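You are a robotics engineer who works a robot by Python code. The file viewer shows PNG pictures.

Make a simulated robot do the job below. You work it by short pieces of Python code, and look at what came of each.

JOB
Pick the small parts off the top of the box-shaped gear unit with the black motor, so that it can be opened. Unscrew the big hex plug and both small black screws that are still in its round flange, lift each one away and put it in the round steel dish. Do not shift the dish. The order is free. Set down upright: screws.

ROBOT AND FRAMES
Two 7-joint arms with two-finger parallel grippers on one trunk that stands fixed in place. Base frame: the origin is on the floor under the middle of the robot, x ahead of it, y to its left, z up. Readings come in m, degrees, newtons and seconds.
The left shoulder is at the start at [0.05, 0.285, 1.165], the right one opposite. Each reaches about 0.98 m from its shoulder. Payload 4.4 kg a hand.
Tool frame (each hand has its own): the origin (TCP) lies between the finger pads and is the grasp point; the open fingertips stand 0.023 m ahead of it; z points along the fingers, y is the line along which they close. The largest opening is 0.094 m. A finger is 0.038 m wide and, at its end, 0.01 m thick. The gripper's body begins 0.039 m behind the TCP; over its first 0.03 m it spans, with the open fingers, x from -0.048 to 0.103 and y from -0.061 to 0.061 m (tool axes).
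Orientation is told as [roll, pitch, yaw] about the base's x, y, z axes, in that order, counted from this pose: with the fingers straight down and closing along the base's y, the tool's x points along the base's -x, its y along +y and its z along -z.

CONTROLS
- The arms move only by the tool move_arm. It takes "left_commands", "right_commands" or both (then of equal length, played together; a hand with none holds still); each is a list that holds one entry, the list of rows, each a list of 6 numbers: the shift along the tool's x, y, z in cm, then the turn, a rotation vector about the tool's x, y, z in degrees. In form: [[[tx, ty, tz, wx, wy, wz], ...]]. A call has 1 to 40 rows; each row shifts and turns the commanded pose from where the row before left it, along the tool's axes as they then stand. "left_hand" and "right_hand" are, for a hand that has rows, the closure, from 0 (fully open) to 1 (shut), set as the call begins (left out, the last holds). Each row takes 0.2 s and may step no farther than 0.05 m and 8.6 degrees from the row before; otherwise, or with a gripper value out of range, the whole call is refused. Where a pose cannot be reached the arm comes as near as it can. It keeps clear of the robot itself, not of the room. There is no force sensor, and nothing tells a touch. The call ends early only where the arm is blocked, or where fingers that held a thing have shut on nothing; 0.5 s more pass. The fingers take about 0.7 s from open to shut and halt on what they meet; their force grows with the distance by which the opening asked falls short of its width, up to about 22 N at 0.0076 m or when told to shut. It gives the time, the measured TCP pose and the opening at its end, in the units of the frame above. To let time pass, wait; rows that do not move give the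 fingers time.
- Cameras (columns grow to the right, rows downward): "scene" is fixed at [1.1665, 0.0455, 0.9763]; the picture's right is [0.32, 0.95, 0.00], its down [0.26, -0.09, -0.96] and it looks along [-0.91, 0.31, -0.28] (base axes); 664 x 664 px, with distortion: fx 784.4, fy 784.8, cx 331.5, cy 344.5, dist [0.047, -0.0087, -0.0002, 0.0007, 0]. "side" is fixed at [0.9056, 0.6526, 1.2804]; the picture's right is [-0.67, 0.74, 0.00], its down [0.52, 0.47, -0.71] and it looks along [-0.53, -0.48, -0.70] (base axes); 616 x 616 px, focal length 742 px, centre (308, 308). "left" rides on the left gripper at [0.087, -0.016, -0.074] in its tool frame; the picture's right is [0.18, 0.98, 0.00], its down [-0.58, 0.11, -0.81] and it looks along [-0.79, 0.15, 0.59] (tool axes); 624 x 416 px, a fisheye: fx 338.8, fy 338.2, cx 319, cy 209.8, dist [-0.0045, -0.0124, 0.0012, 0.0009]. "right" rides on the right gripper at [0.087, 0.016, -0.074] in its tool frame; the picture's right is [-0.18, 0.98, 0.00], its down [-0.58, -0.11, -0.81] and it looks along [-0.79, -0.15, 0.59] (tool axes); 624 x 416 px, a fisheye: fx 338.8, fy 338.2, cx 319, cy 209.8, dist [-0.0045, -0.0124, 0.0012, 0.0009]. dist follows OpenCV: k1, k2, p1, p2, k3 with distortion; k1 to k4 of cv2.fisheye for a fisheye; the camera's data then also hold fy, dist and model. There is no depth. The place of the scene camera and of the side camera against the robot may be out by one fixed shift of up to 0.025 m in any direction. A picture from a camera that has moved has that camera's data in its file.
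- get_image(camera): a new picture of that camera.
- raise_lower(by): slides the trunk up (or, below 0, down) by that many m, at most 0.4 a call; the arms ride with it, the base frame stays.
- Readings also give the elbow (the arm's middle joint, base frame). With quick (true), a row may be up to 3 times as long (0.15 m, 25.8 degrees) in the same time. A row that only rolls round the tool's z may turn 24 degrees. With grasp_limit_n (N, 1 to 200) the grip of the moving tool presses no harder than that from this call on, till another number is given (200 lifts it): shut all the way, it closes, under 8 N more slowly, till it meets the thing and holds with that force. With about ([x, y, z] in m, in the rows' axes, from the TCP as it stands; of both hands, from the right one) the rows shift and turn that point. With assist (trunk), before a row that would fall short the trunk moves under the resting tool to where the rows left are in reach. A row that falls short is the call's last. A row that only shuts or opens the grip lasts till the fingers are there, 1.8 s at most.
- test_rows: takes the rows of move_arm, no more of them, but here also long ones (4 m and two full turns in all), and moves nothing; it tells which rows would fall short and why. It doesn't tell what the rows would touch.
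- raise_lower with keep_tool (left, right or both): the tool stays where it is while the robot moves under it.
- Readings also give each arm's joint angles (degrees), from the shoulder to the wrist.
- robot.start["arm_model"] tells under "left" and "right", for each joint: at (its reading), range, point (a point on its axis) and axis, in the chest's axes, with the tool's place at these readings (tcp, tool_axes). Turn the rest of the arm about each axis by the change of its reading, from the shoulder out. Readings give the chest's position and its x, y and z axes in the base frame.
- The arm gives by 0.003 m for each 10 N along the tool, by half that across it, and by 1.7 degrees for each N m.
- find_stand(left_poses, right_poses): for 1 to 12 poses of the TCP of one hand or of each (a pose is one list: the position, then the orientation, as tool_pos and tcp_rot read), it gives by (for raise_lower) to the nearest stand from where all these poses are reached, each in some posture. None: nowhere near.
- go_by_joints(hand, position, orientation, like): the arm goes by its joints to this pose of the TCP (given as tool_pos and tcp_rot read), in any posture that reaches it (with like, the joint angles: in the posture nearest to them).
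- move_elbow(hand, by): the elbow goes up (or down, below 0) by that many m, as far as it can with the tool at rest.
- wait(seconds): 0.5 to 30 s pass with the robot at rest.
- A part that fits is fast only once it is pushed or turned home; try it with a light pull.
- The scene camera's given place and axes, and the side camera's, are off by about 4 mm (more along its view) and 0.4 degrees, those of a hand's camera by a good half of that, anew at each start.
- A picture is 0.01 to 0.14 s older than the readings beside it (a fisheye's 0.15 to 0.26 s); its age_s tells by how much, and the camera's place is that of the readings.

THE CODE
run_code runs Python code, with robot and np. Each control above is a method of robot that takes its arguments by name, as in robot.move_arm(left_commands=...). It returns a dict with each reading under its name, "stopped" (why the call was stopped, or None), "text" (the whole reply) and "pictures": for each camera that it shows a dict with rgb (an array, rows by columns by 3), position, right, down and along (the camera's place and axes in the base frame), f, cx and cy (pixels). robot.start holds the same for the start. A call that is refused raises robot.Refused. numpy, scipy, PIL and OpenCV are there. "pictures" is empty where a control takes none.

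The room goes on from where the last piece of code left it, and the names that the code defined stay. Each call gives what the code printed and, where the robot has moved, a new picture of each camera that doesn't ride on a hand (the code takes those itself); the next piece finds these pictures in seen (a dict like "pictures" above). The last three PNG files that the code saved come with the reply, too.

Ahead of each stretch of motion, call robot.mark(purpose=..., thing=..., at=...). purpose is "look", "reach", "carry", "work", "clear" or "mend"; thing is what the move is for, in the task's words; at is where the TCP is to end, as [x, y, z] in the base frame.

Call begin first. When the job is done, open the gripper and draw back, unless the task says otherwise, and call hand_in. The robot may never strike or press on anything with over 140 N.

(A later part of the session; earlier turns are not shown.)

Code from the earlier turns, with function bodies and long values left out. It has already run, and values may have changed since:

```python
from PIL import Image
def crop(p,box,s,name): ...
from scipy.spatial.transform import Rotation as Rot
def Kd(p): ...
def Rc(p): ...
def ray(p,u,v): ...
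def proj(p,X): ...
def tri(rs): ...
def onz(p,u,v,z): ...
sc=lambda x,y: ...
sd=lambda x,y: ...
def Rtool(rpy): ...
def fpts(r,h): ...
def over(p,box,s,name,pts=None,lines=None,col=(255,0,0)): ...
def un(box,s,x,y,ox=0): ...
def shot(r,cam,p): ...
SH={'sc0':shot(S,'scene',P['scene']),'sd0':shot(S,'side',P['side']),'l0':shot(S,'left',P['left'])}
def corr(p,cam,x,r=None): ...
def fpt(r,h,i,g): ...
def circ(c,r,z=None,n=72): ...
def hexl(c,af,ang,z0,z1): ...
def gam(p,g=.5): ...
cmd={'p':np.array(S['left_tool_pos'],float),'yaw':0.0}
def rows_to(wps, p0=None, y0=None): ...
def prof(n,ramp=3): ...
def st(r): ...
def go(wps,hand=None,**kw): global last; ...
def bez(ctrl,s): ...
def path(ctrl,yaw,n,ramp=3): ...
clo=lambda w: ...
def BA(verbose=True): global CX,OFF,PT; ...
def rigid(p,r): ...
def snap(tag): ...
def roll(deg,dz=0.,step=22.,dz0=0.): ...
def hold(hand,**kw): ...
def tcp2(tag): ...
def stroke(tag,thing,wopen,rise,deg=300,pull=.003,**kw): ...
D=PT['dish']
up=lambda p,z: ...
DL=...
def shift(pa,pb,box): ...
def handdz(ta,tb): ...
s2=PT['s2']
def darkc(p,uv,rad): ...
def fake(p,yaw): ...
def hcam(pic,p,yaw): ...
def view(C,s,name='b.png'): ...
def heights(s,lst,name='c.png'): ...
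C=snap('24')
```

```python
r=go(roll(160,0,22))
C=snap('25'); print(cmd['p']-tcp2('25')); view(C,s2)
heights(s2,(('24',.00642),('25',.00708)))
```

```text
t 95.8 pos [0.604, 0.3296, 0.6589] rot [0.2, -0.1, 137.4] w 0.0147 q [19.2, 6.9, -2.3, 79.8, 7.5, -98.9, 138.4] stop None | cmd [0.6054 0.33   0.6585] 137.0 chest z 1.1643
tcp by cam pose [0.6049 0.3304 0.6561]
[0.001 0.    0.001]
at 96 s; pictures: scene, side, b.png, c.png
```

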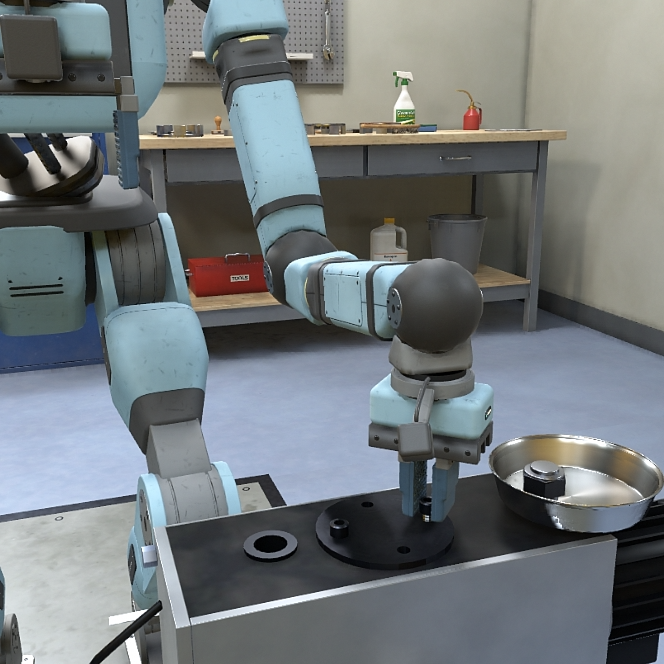

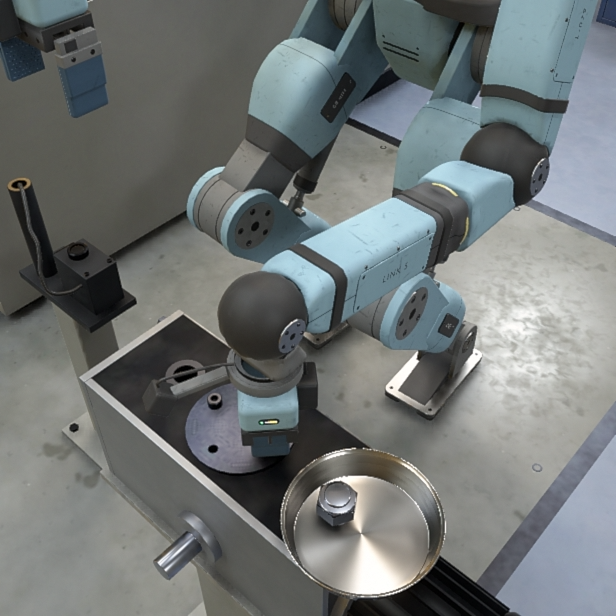

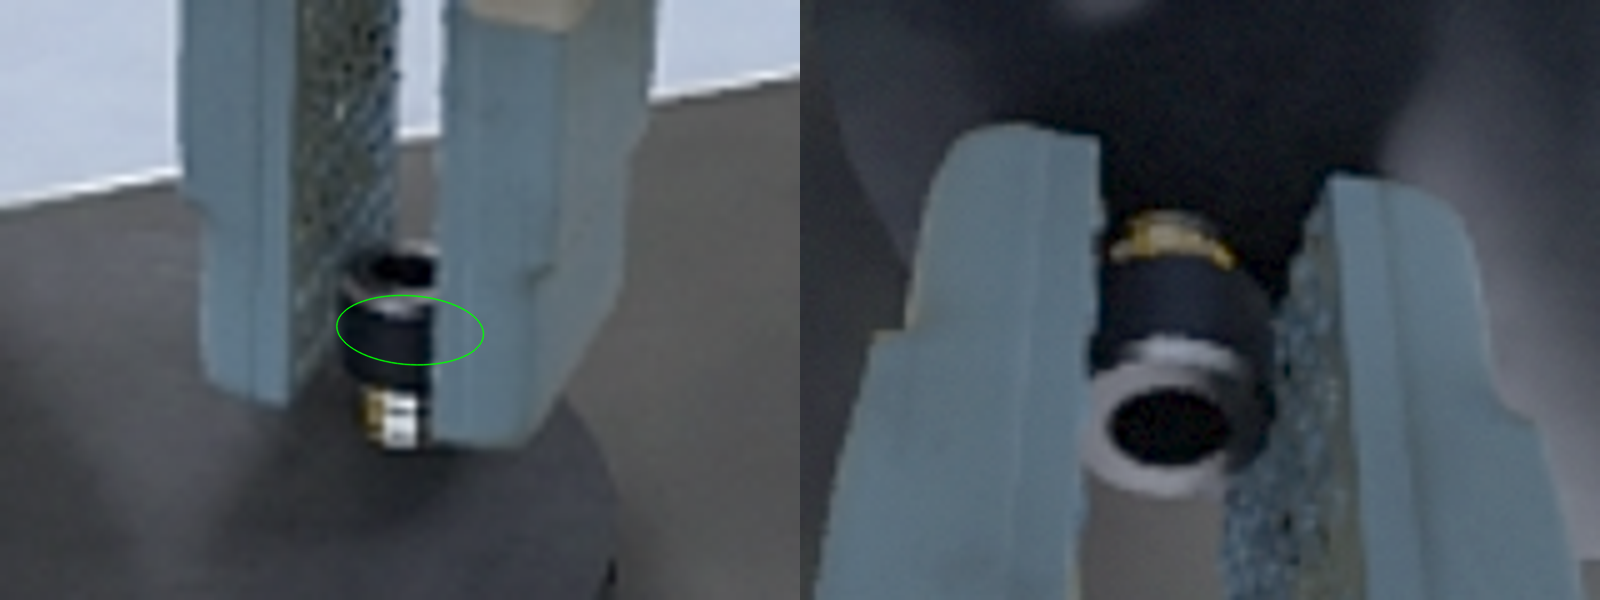

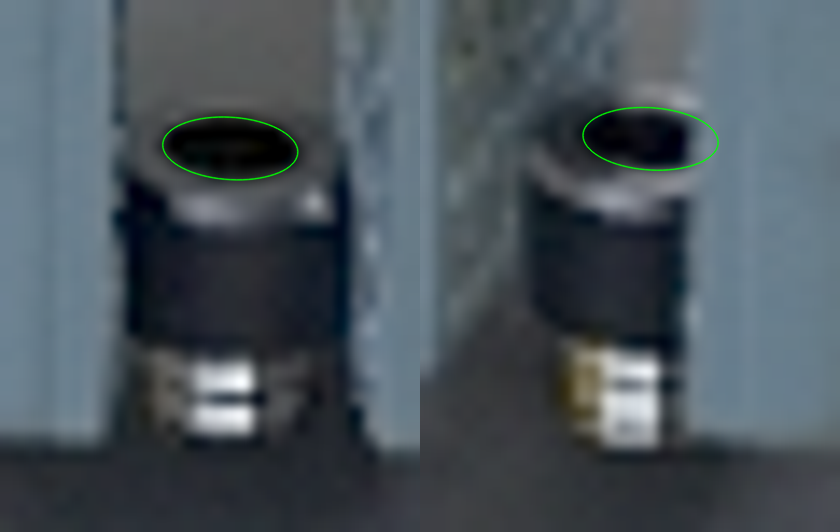

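```python
robot.mark(purpose='work',thing='small black screw',at=up(s2,.6595).tolist())
r=hold(clo(.028)); r=go(roll(-340,0,24,dz0=-.0028)); r=hold(1.0)
C=snap('26'); view(C,s2,'a.png')
r=go(roll(340,.0028,22,dz0=.001))
C=snap('27'); print(cmd['p']-tcp2('27')); view(C,s2)
heights(s2,(('26',.00708),('27',.0085)))
```

```text
t 96.4 pos [0.6067, 0.329, 0.6592] rot [0.1, 0.0, 137.2] w 0.0286 q [19.4, 6.9, -2.5, 79.8, 7.5, -99.1, 138.3] stop None | cmd [0.6054 0.33   0.6585] 137.0 chest z 1.1643
t 100.1 pos [0.6043, 0.3287, 0.656] rot [0.0, 0.0, 157.2] w 0.0286 q [45.2, 40.9, -69.4, 79.8, 59.1, -74.2, -165.6] stop None | cmd [0.6054 0.33   0.6557] -203.0 chest z 1.1643
t 100.6 pos [0.6043, 0.3289, 0.6559] rot [0.0, 0.0, 157.2] w 0.0151 q [45.2, 40.9, -69.4, 79.8, 59.1, -74.2, -165.7] stop None | cmd [0.6054 0.33   0.6557] -203.0 chest z 1.1643
tcp by cam pose [0.6045 0.3289 0.6563]
t 104.4 pos [0.6038, 0.3307, 0.6587] rot [0.0, 0.0, 137.5] w 0.0151 q [19.2, 7.5, -3.1, 79.9, 8.2, -98.8, 139.2] stop None | cmd [0.6054 0.33   0.6595] 137.0 chest z 1.1662
tcp by cam pose [0.6042 0.3294 0.6577]
[ 0.0014 -0.      0.0013]
at 104 s; pictures: scene, side, a.png, b.png, c.png
```

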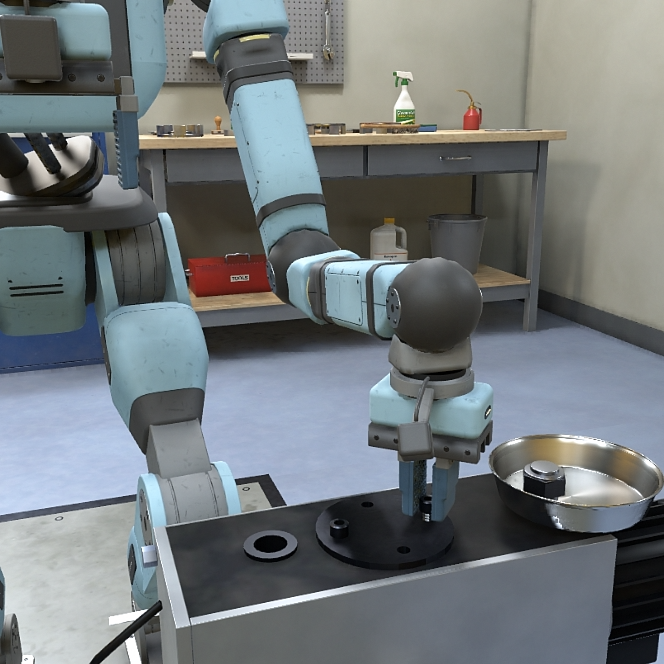

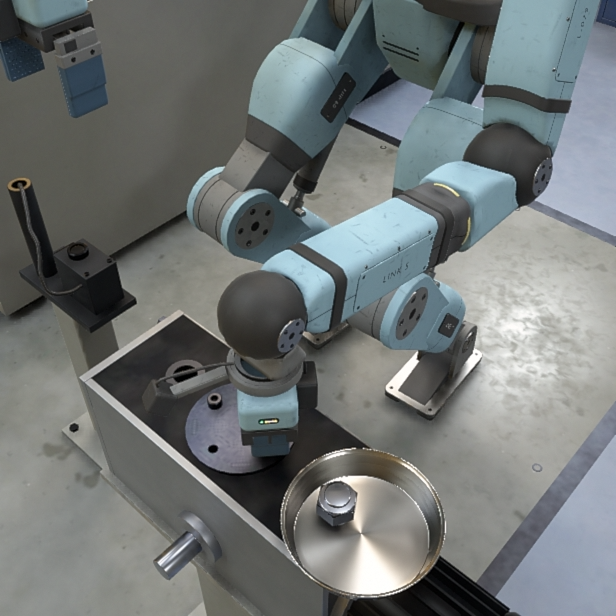

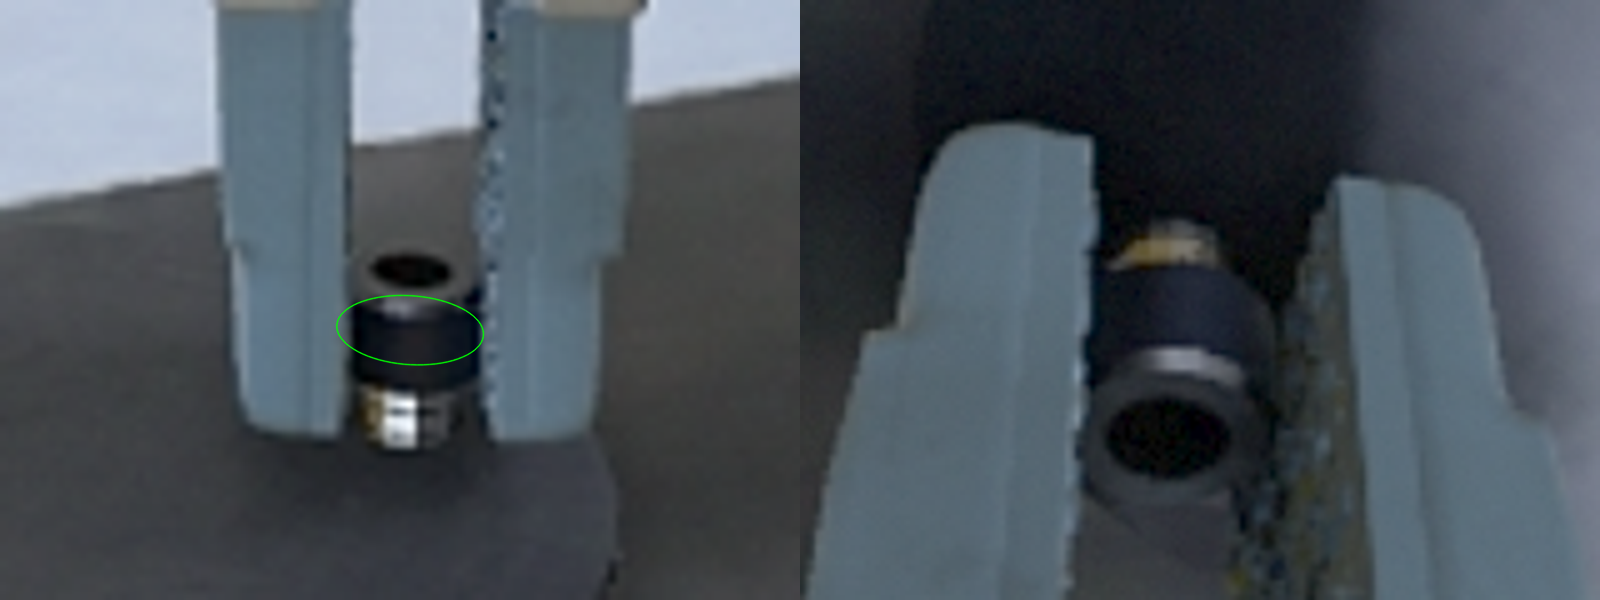

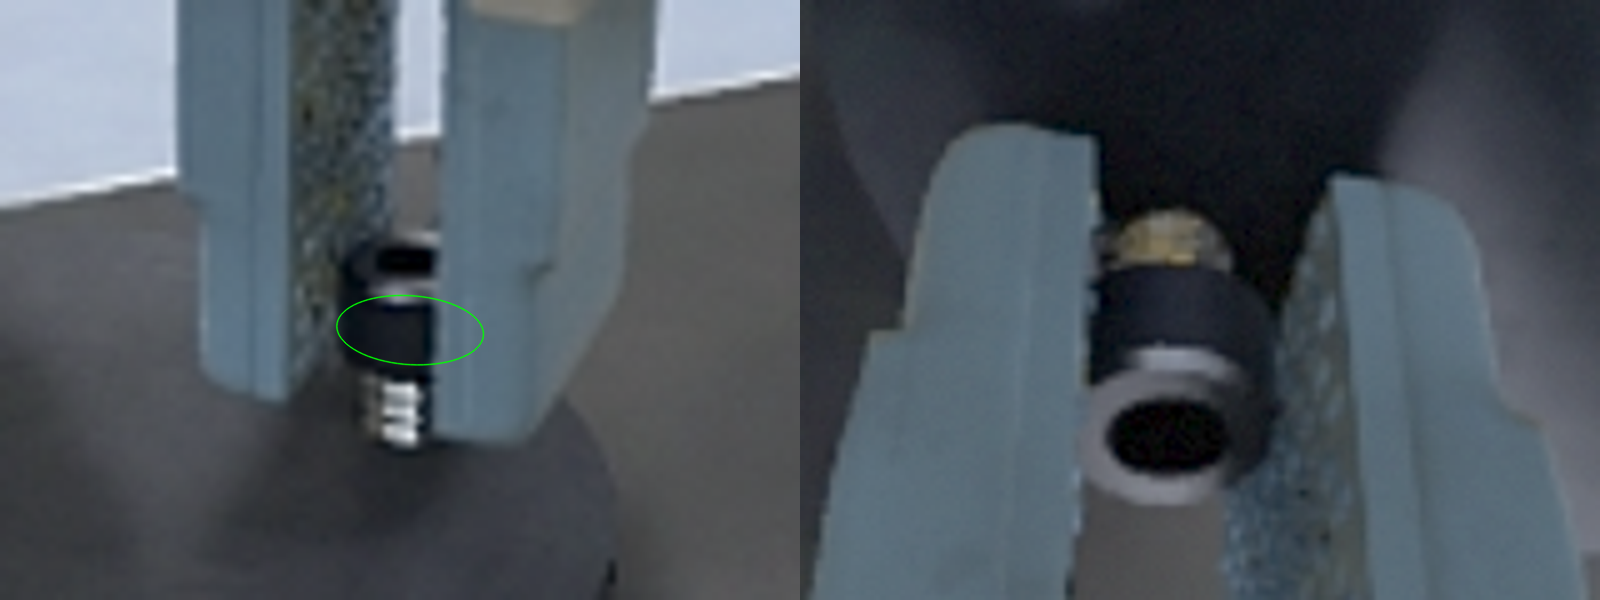

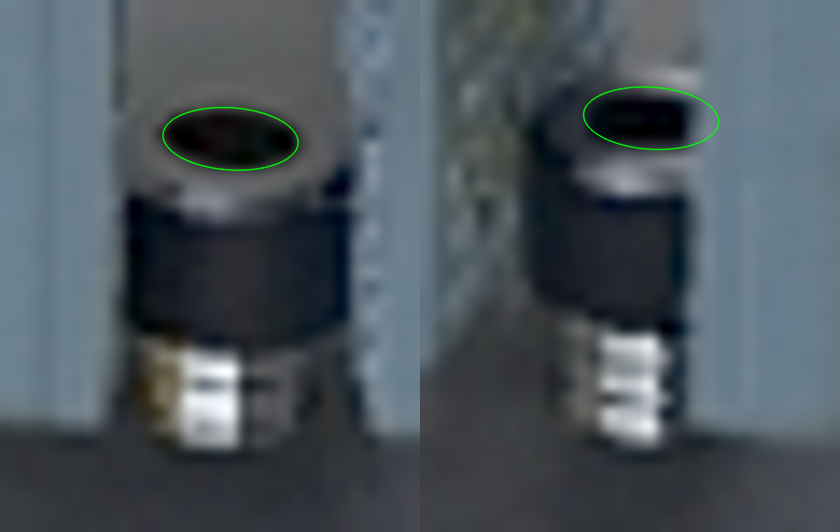

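```python
C=stroke('28','small black screw',.028,.0015,340,pull=.0027); view(C,s2)
heights(s2,(('27',.0085),('28',.00992)))
```

```text
t 105.3 pos [0.6042, 0.33, 0.6593] rot [0.0, 0.0, 137.1] w 0.0281 q [19.3, 7.5, -3.2, 80.1, 8.3, -99.0, 138.9] stop None | cmd [0.6054 0.33   0.6595] 137.0 chest z 1.1663
t 108.9 pos [0.605, 0.3287, 0.6575] rot [-0.3, 0.1, 157.2] w 0.0281 q [45.7, 41.0, -70.1, 79.9, 59.3, -73.9, -165.4] stop None | cmd [0.6054 0.33   0.6568] -203.0 chest z 1.1639
t 109.5 pos [0.6051, 0.3289, 0.6576] rot [0.3, 0.2, 157.2] w 0.0144 q [45.7, 41.1, -69.9, 79.8, 59.8, -73.7, -165.8] stop None | cmd [0.6054 0.33   0.6568] -203.0 chest z 1.1639
t 113.3 pos [0.6047, 0.3302, 0.6623] rot [-0.1, -0.1, 137.4] w 0.0144 q [19.4, 8.5, -4.3, 80.4, 9.3, -99.2, 140.2] stop None | cmd [0.6054 0.33   0.661 ] 137.0 chest z 1.164
tcp by cam pose [0.6036 0.3295 0.661 ]
short of aim by [ 0.0013  0.0001 -0.0007]
at 113 s; pictures: scene, side, b.png, c.png
```

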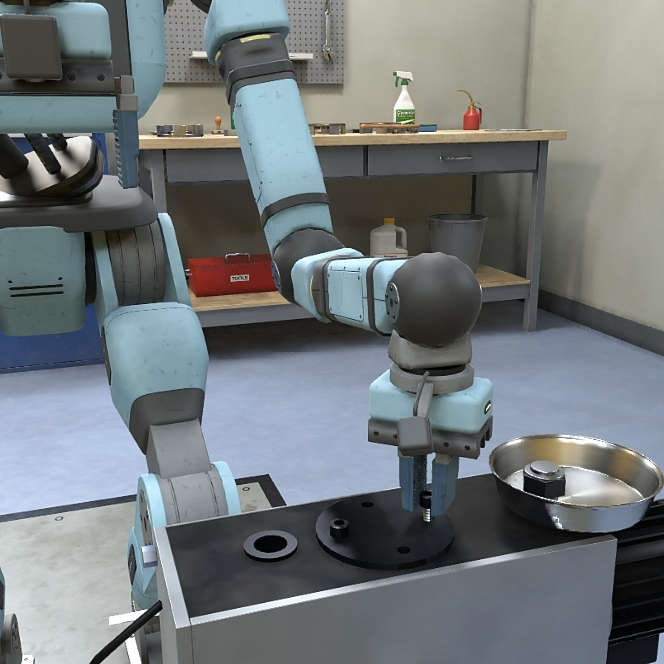

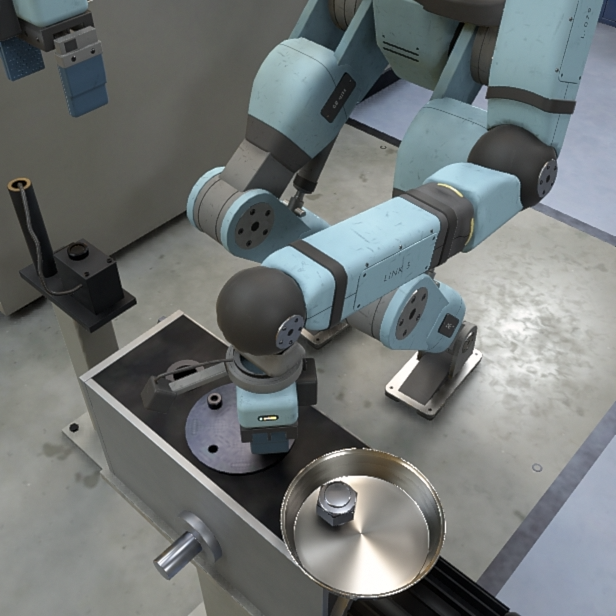

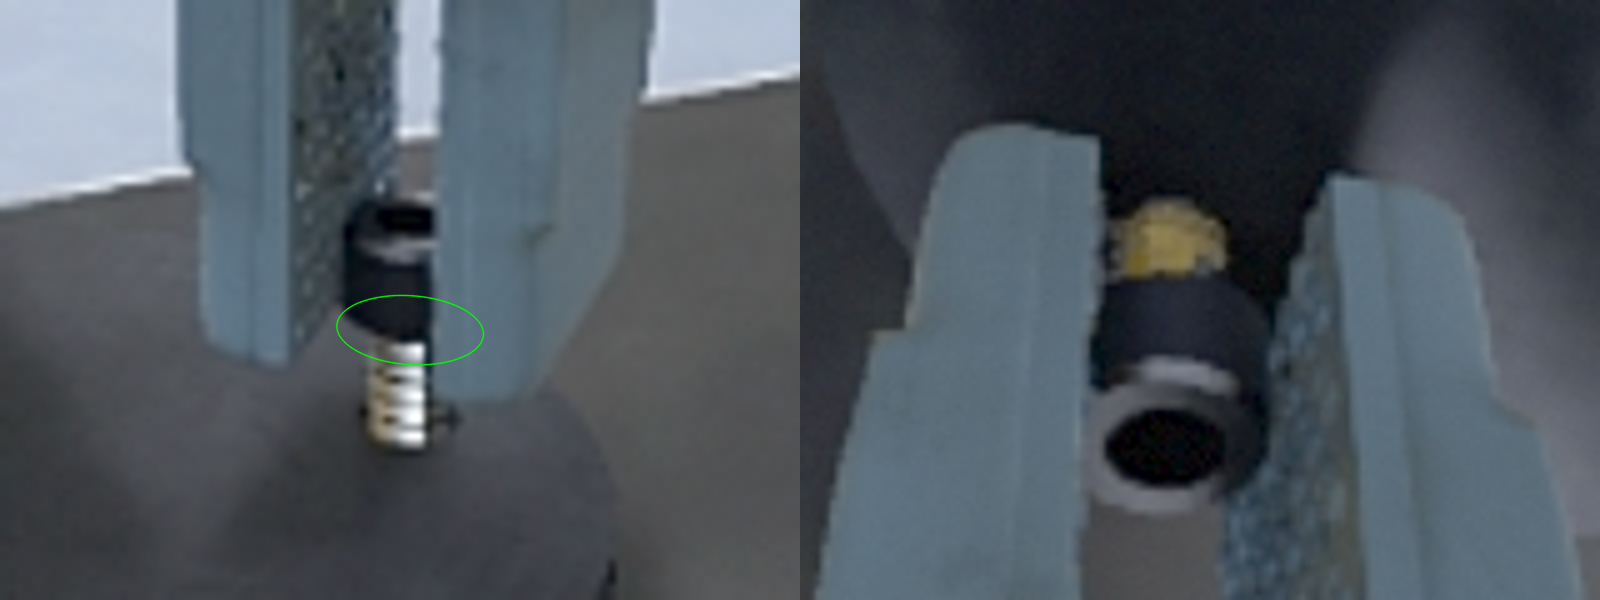

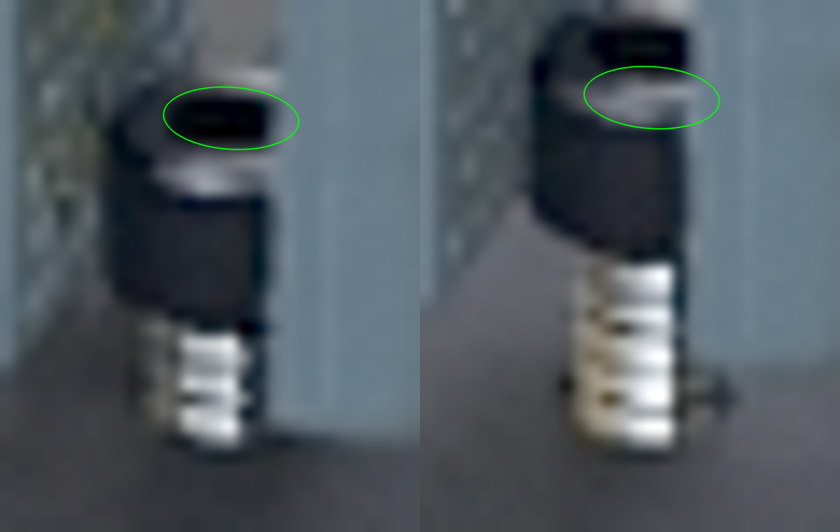

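```python
robot.mark(purpose='carry',thing='small black screw',at=up(s2,.70).tolist())
p0=cmd['p'].copy()
r=go([(p0+[0,0,d],137) for d in (.002,.006,.012,.021,.031,.039)])
C=snap('29'); print(cmd['p']-tcp2('29'))
over(gam(C['scene'],.7),(390,430,470,530),11,'a.png')
over(gam(C['left'],.6),(240,40,400,200),6,'b.png');
```

```text
t 114.9 pos [0.6048, 0.3295, 0.6997] rot [-0.3, -0.2, 137.2] w 0.0144 q [20.4, 9.2, -4.5, 84.6, 10.2, -104.3, 140.8] stop None | cmd [0.6054 0.33   0.7   ] 137.0 chest z 1.1641
tcp by cam pose [0.6058 0.3284 0.6989]
[0.0001 0.0011 0.0007]
at 115 s; pictures: scene, side, a.png, b.png
```

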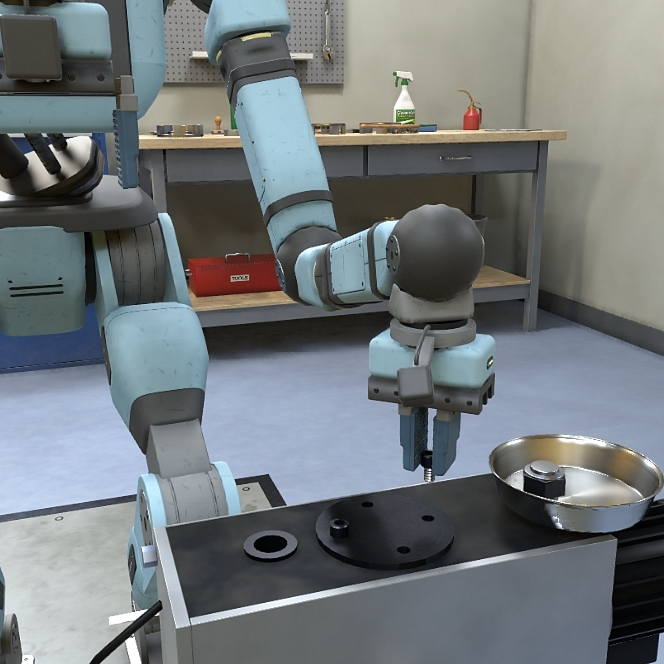

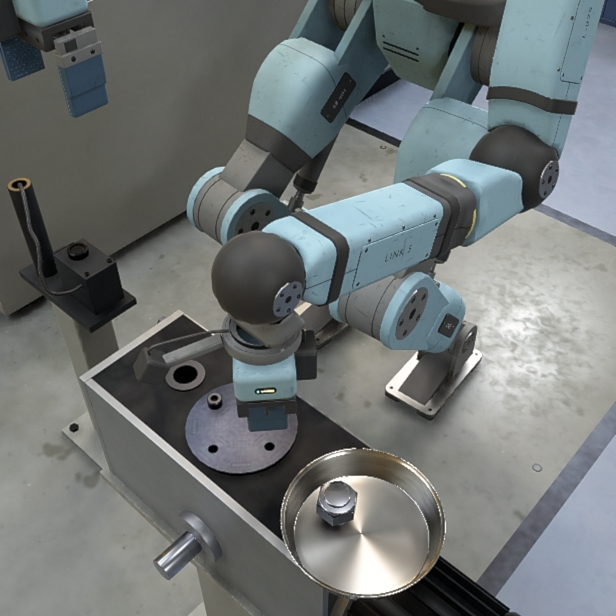

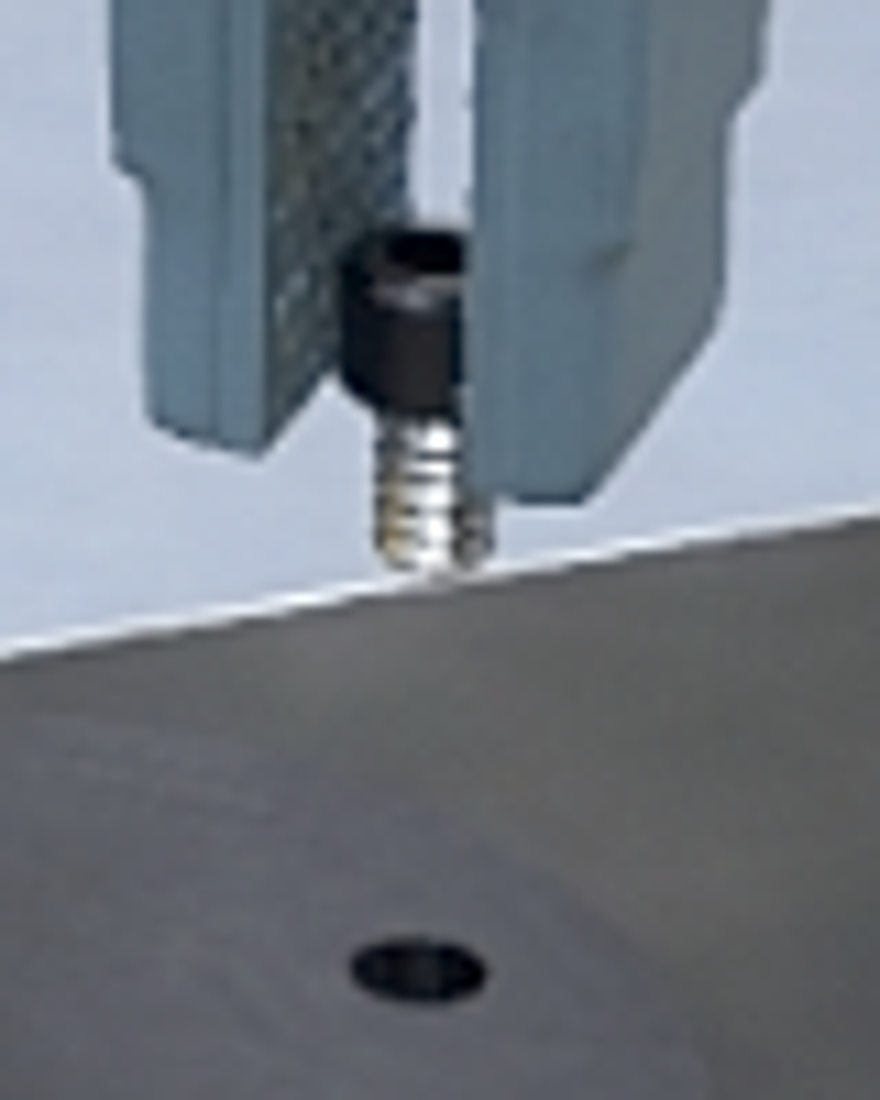

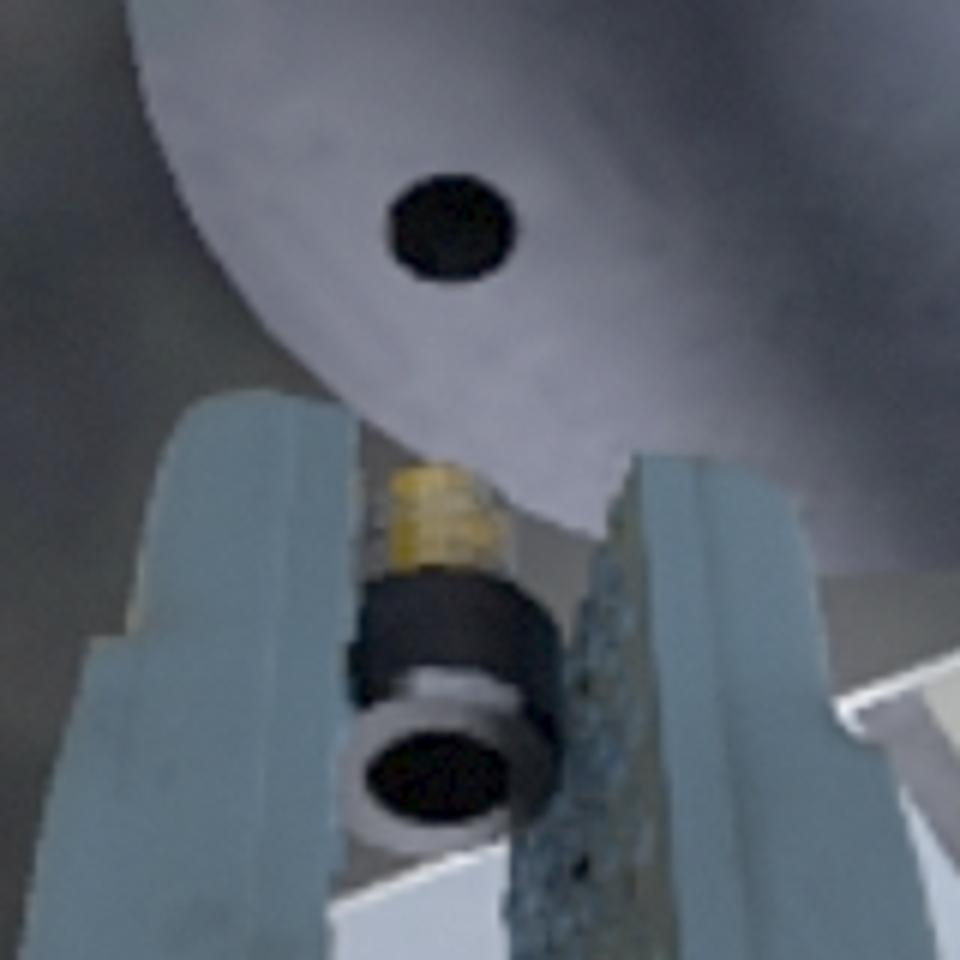

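```python
def screwL(top,L=.026,tilt=None):
    Ls=[circ(top,.0042),circ(top,.008,top[2]-.001),circ(top,.008,top[2]-.010),circ(top,.005,top[2]-L)]
    if tilt is not None: Ls=[(l-top)@tilt.T+top for l in Ls]
    return Ls
def inhand(tag,dz,dx=0,L=.026,ang=0,off=(0,0,0),name='a.png'):
    R=Rtool([0,0,cmd['yaw']]); hp=cmd['p']+np.array(off); top=hp+R@np.array([dx,0,dz]); tl=Rot.from_rotvec(R[:,1]*np.radians(ang)).as_matrix()
    hc=hcam(SH['l'+tag]['p'],hp,cmd['yaw']); c=corr(SH['sc'+tag]['p'],'scene',CX); u=proj(c,top)[0].astype(int)
    fr=dict(fake(hp,cmd['yaw']),left_grip_width=last['left_grip_width']); Fp=np.array([fpt(fr,'left',i,CX[21:25]) for i in range(8)])
    a=over(gam(c,.7),(u[0]-30,u[1]-15,u[0]+30,u[1]+45),14,None,Fp,screwL(top,L,tl)); b=over(gam(hc,.6),(275,100,359,184),10,None,Fp,screwL(top,L,tl))
    Image.fromarray(np.hstack([a,b])).save(name)
inhand('29',.0115)
```

```text
at 115 s; pictures: a.png
```

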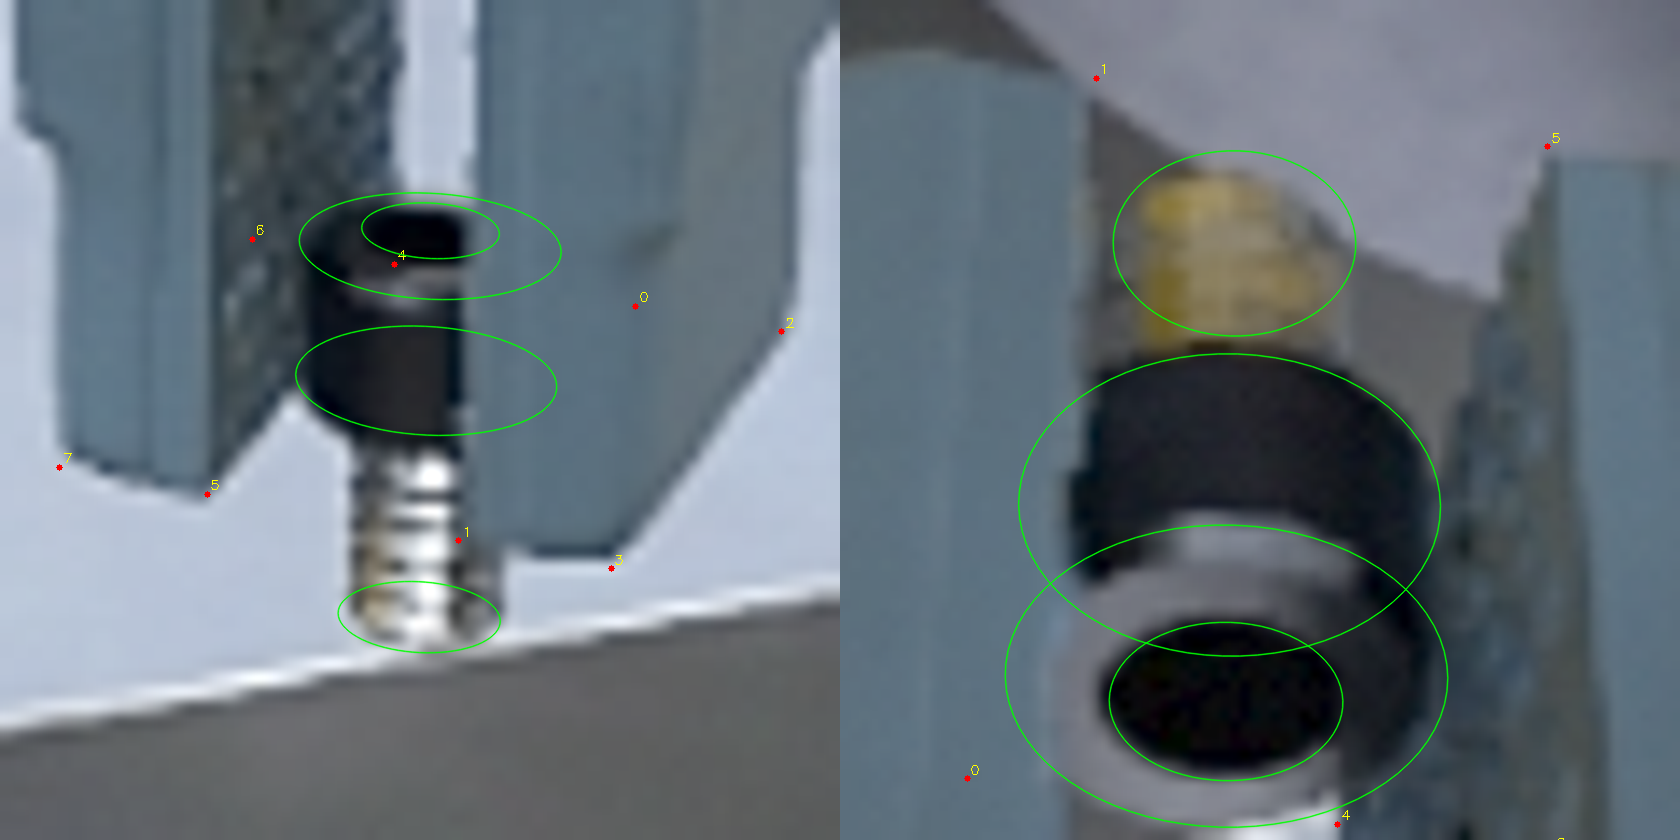

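```python
T2=np.array([D[0]-.0245,D[1]+.0215,.6695])
w=path([[.604,.345,.738],up(T2,.745),up(T2,.738),up(T2,.710)],-40,23,2.3)
w+=[(up(T2,z),-40) for z in(.702,.692,.683,.677,.6735,.6718)]
print(np.array([q for q,_ in w])[4:23:2],np.abs(np.array(rows_to(w))).max(0))
t=robot.test_rows(left_commands=[rows_to(w)])['text'];print(t)
if 'every' in t:
    robot.mark(purpose='carry',thing='small black screw',at=T2.tolist())
    r=go(w); C=snap('30'); print(cmd['p']-tcp2('30'))
    inhand('30',.012,L=.0245)
    over(C['left'],(0,0,624,416),2,'b.png',np.array([D]),DL)
    c=corr(SH['sc29']['p'],'scene',CX);d=corr(SH['sd29']['p'],'side',CX)
    Image.fromarray(np.hstack([over(c,(514,445,574,505),12,None),over(d,(307,472,367,532),12,None)])).save('c.png')
```

```text
[[0.6036 0.3574 0.7208]
 [0.6026 0.3739 0.7263]
 [0.6017 0.3908 0.7305]
 [0.6007 0.408  0.7335]
 [0.5997 0.4253 0.7355]
 [0.5987 0.4427 0.7365]
 [0.5978 0.4601 0.736 ]
 [0.5969 0.477  0.7322]
 [0.5963 0.4872 0.7191]
 [0.5963 0.4876 0.71  ]] [0.8378 0.8633 1.     0.     0.     8.3938]
every row is in reach
t 121.0 pos [0.595, 0.4874, 0.6712] rot [-0.1, 0.2, -39.4] w 0.0144 q [26.8, 43.0, -33.2, 76.5, 49.5, -83.9, -26.0] stop None | cmd [0.5963 0.4876 0.6718] -40.0 chest z 1.1642
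tcp by cam pose [0.5949 0.4854 0.6718]
[0.0013 0.0012 0.0003]
at 121 s; pictures: scene, side, a.png, b.png, c.png
```

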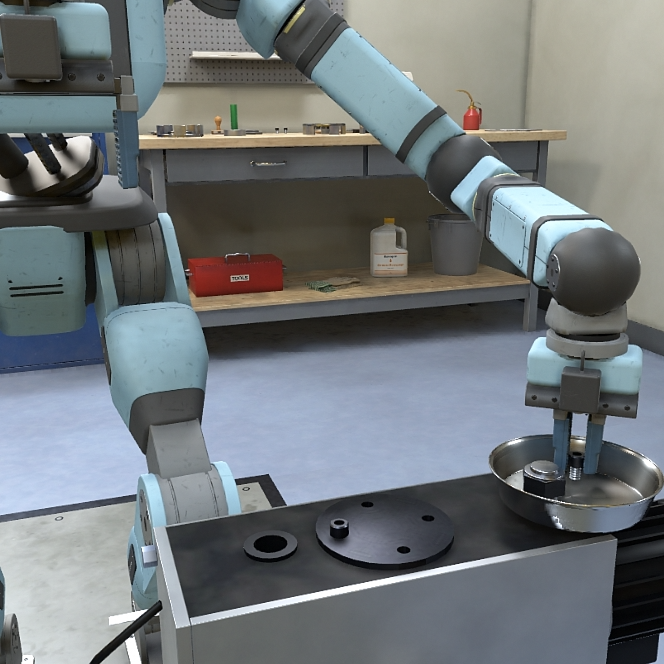

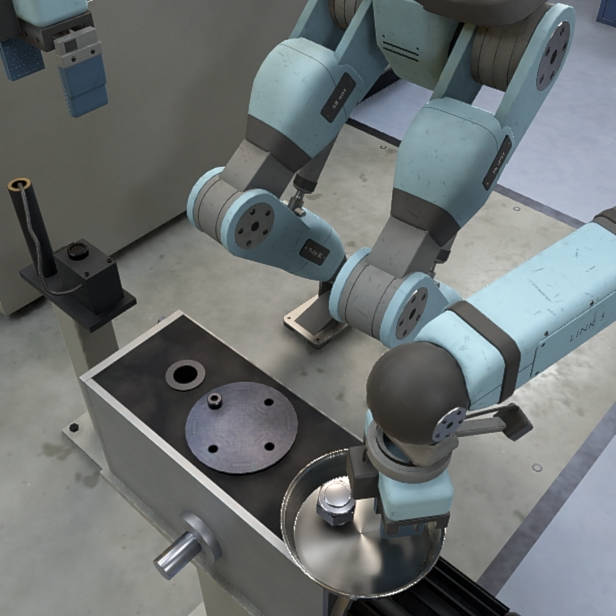

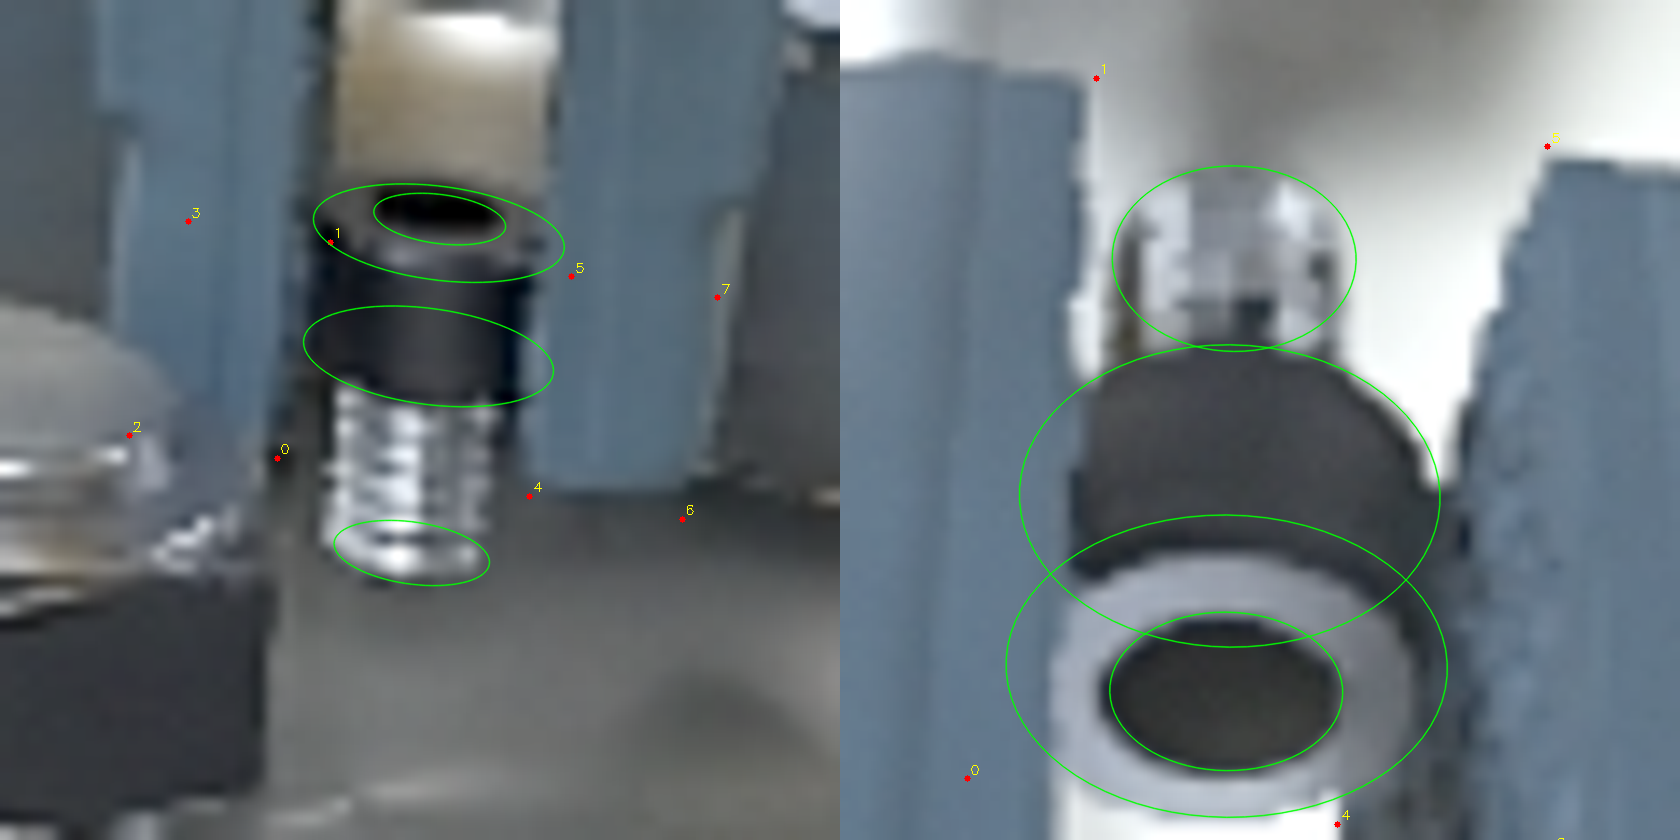

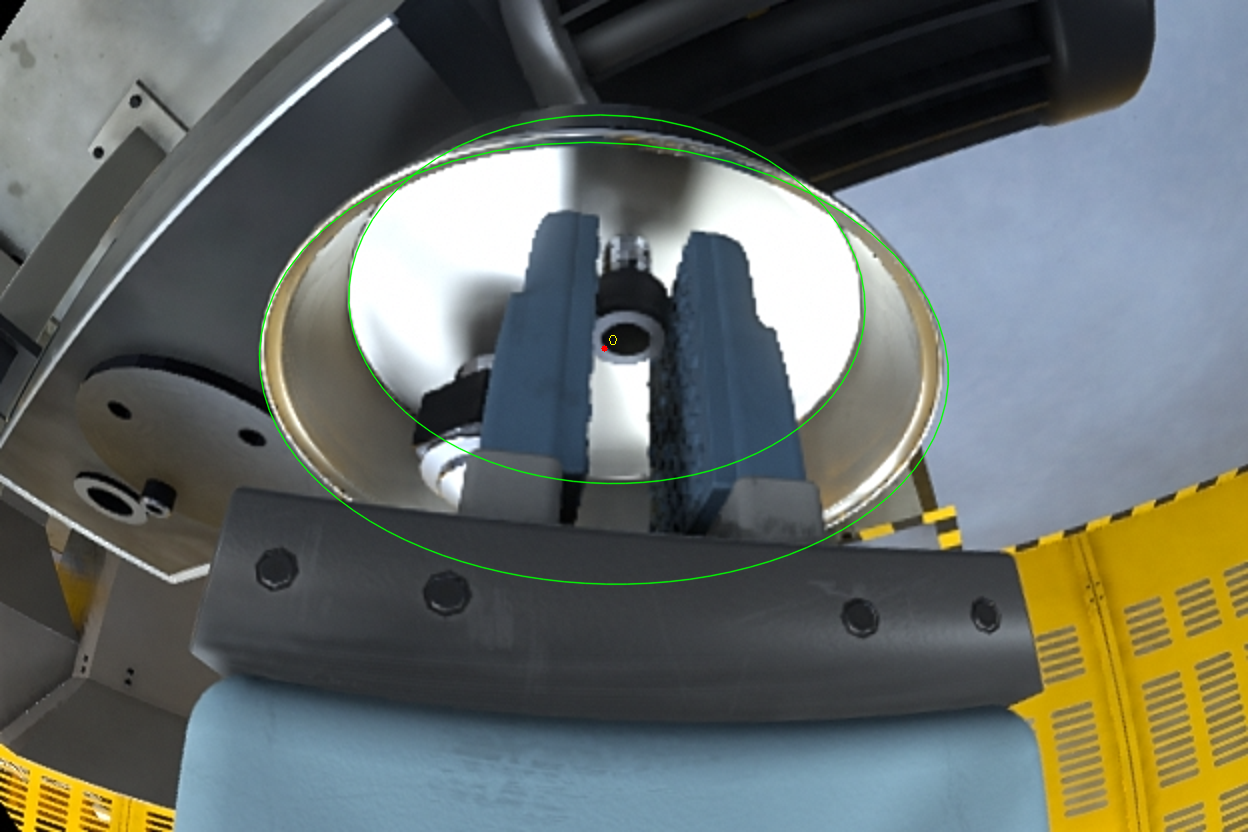

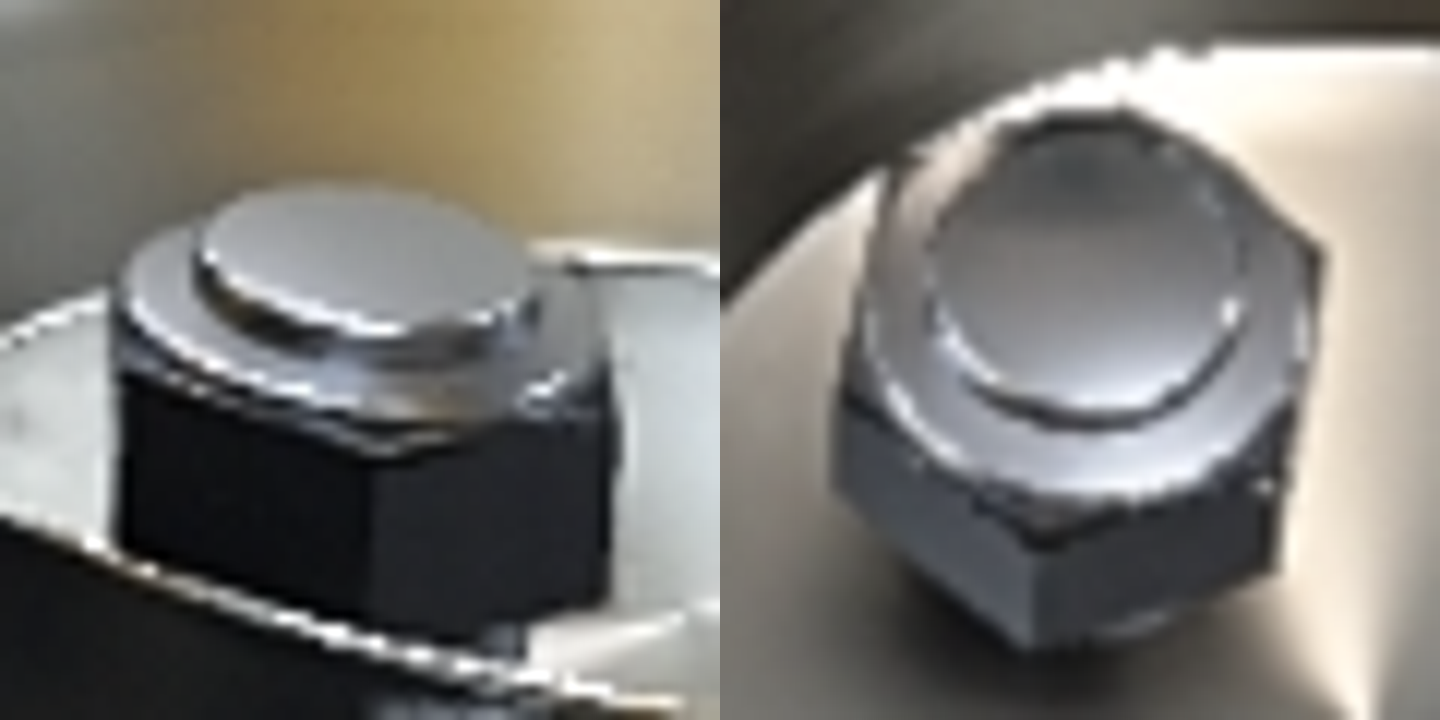

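```python
PD,e=tri([ray(c,*un((514,445),12,366,261)),ray(d,*un((307,472),12,1086,272,720))]); print('plug top in dish',PD,e,'floor',PD[2]-.0329)
def screwdz(ta,tb,X):
    s=SH['sc'+ta]; c=corr(s['p'],'scene',CX); u=proj(c,X)[0]; J=(proj(c,X+[0,0,.001])[0]-u)
    d,cc=shift(s['p'],SH['sc'+tb]['p'],(u[0]-7,u[1]-4,u[0]+7,u[1]+22)); return 'screw px',d,'dz',round(float(d[1]/J[1]),2),round(cc,3)
X=cmd['p']-[0,0,.012]
r=go([(up(T2,z),-40) for z in(.6707,.6699,.6694)]); C=snap('31')
print(cmd['p']-tcp2('31'),handdz('30','31'),screwdz('30','31',X),'in hand',shift(SH['l30']['p'],SH['l31']['p'],(300,150,330,180)))
inhand('31',.012,L=.0245)
```

```text
plug top in dish [0.6209 0.4355 0.666 ] [9.363899989536383e-05, 9.363899989539306e-05] floor 0.6331267838984674
t 121.8 pos [0.5945, 0.4858, 0.6723] rot [-0.1, 0.2, -39.4] w 0.0144 q [26.8, 42.9, -33.3, 76.3, 49.5, -83.7, -26.1] stop None | cmd [0.5963 0.4876 0.6694] -40.0 chest z 1.1643
tcp by cam pose [0.5956 0.4852 0.6704]
[ 0.0012  0.0021 -0.0019] ('px', array([-0.0722,  1.175 ], dtype=float32), 'dz mm', -1.16, 0.997) ('screw px', array([0.1013, 0.9552], dtype=float32), 'dz', -0.97, 0.993) in hand (array([-0.0193, -0.0127], dtype=float32), 0.9995130863091265)
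at 122 s; pictures: scene, side, a.png
```

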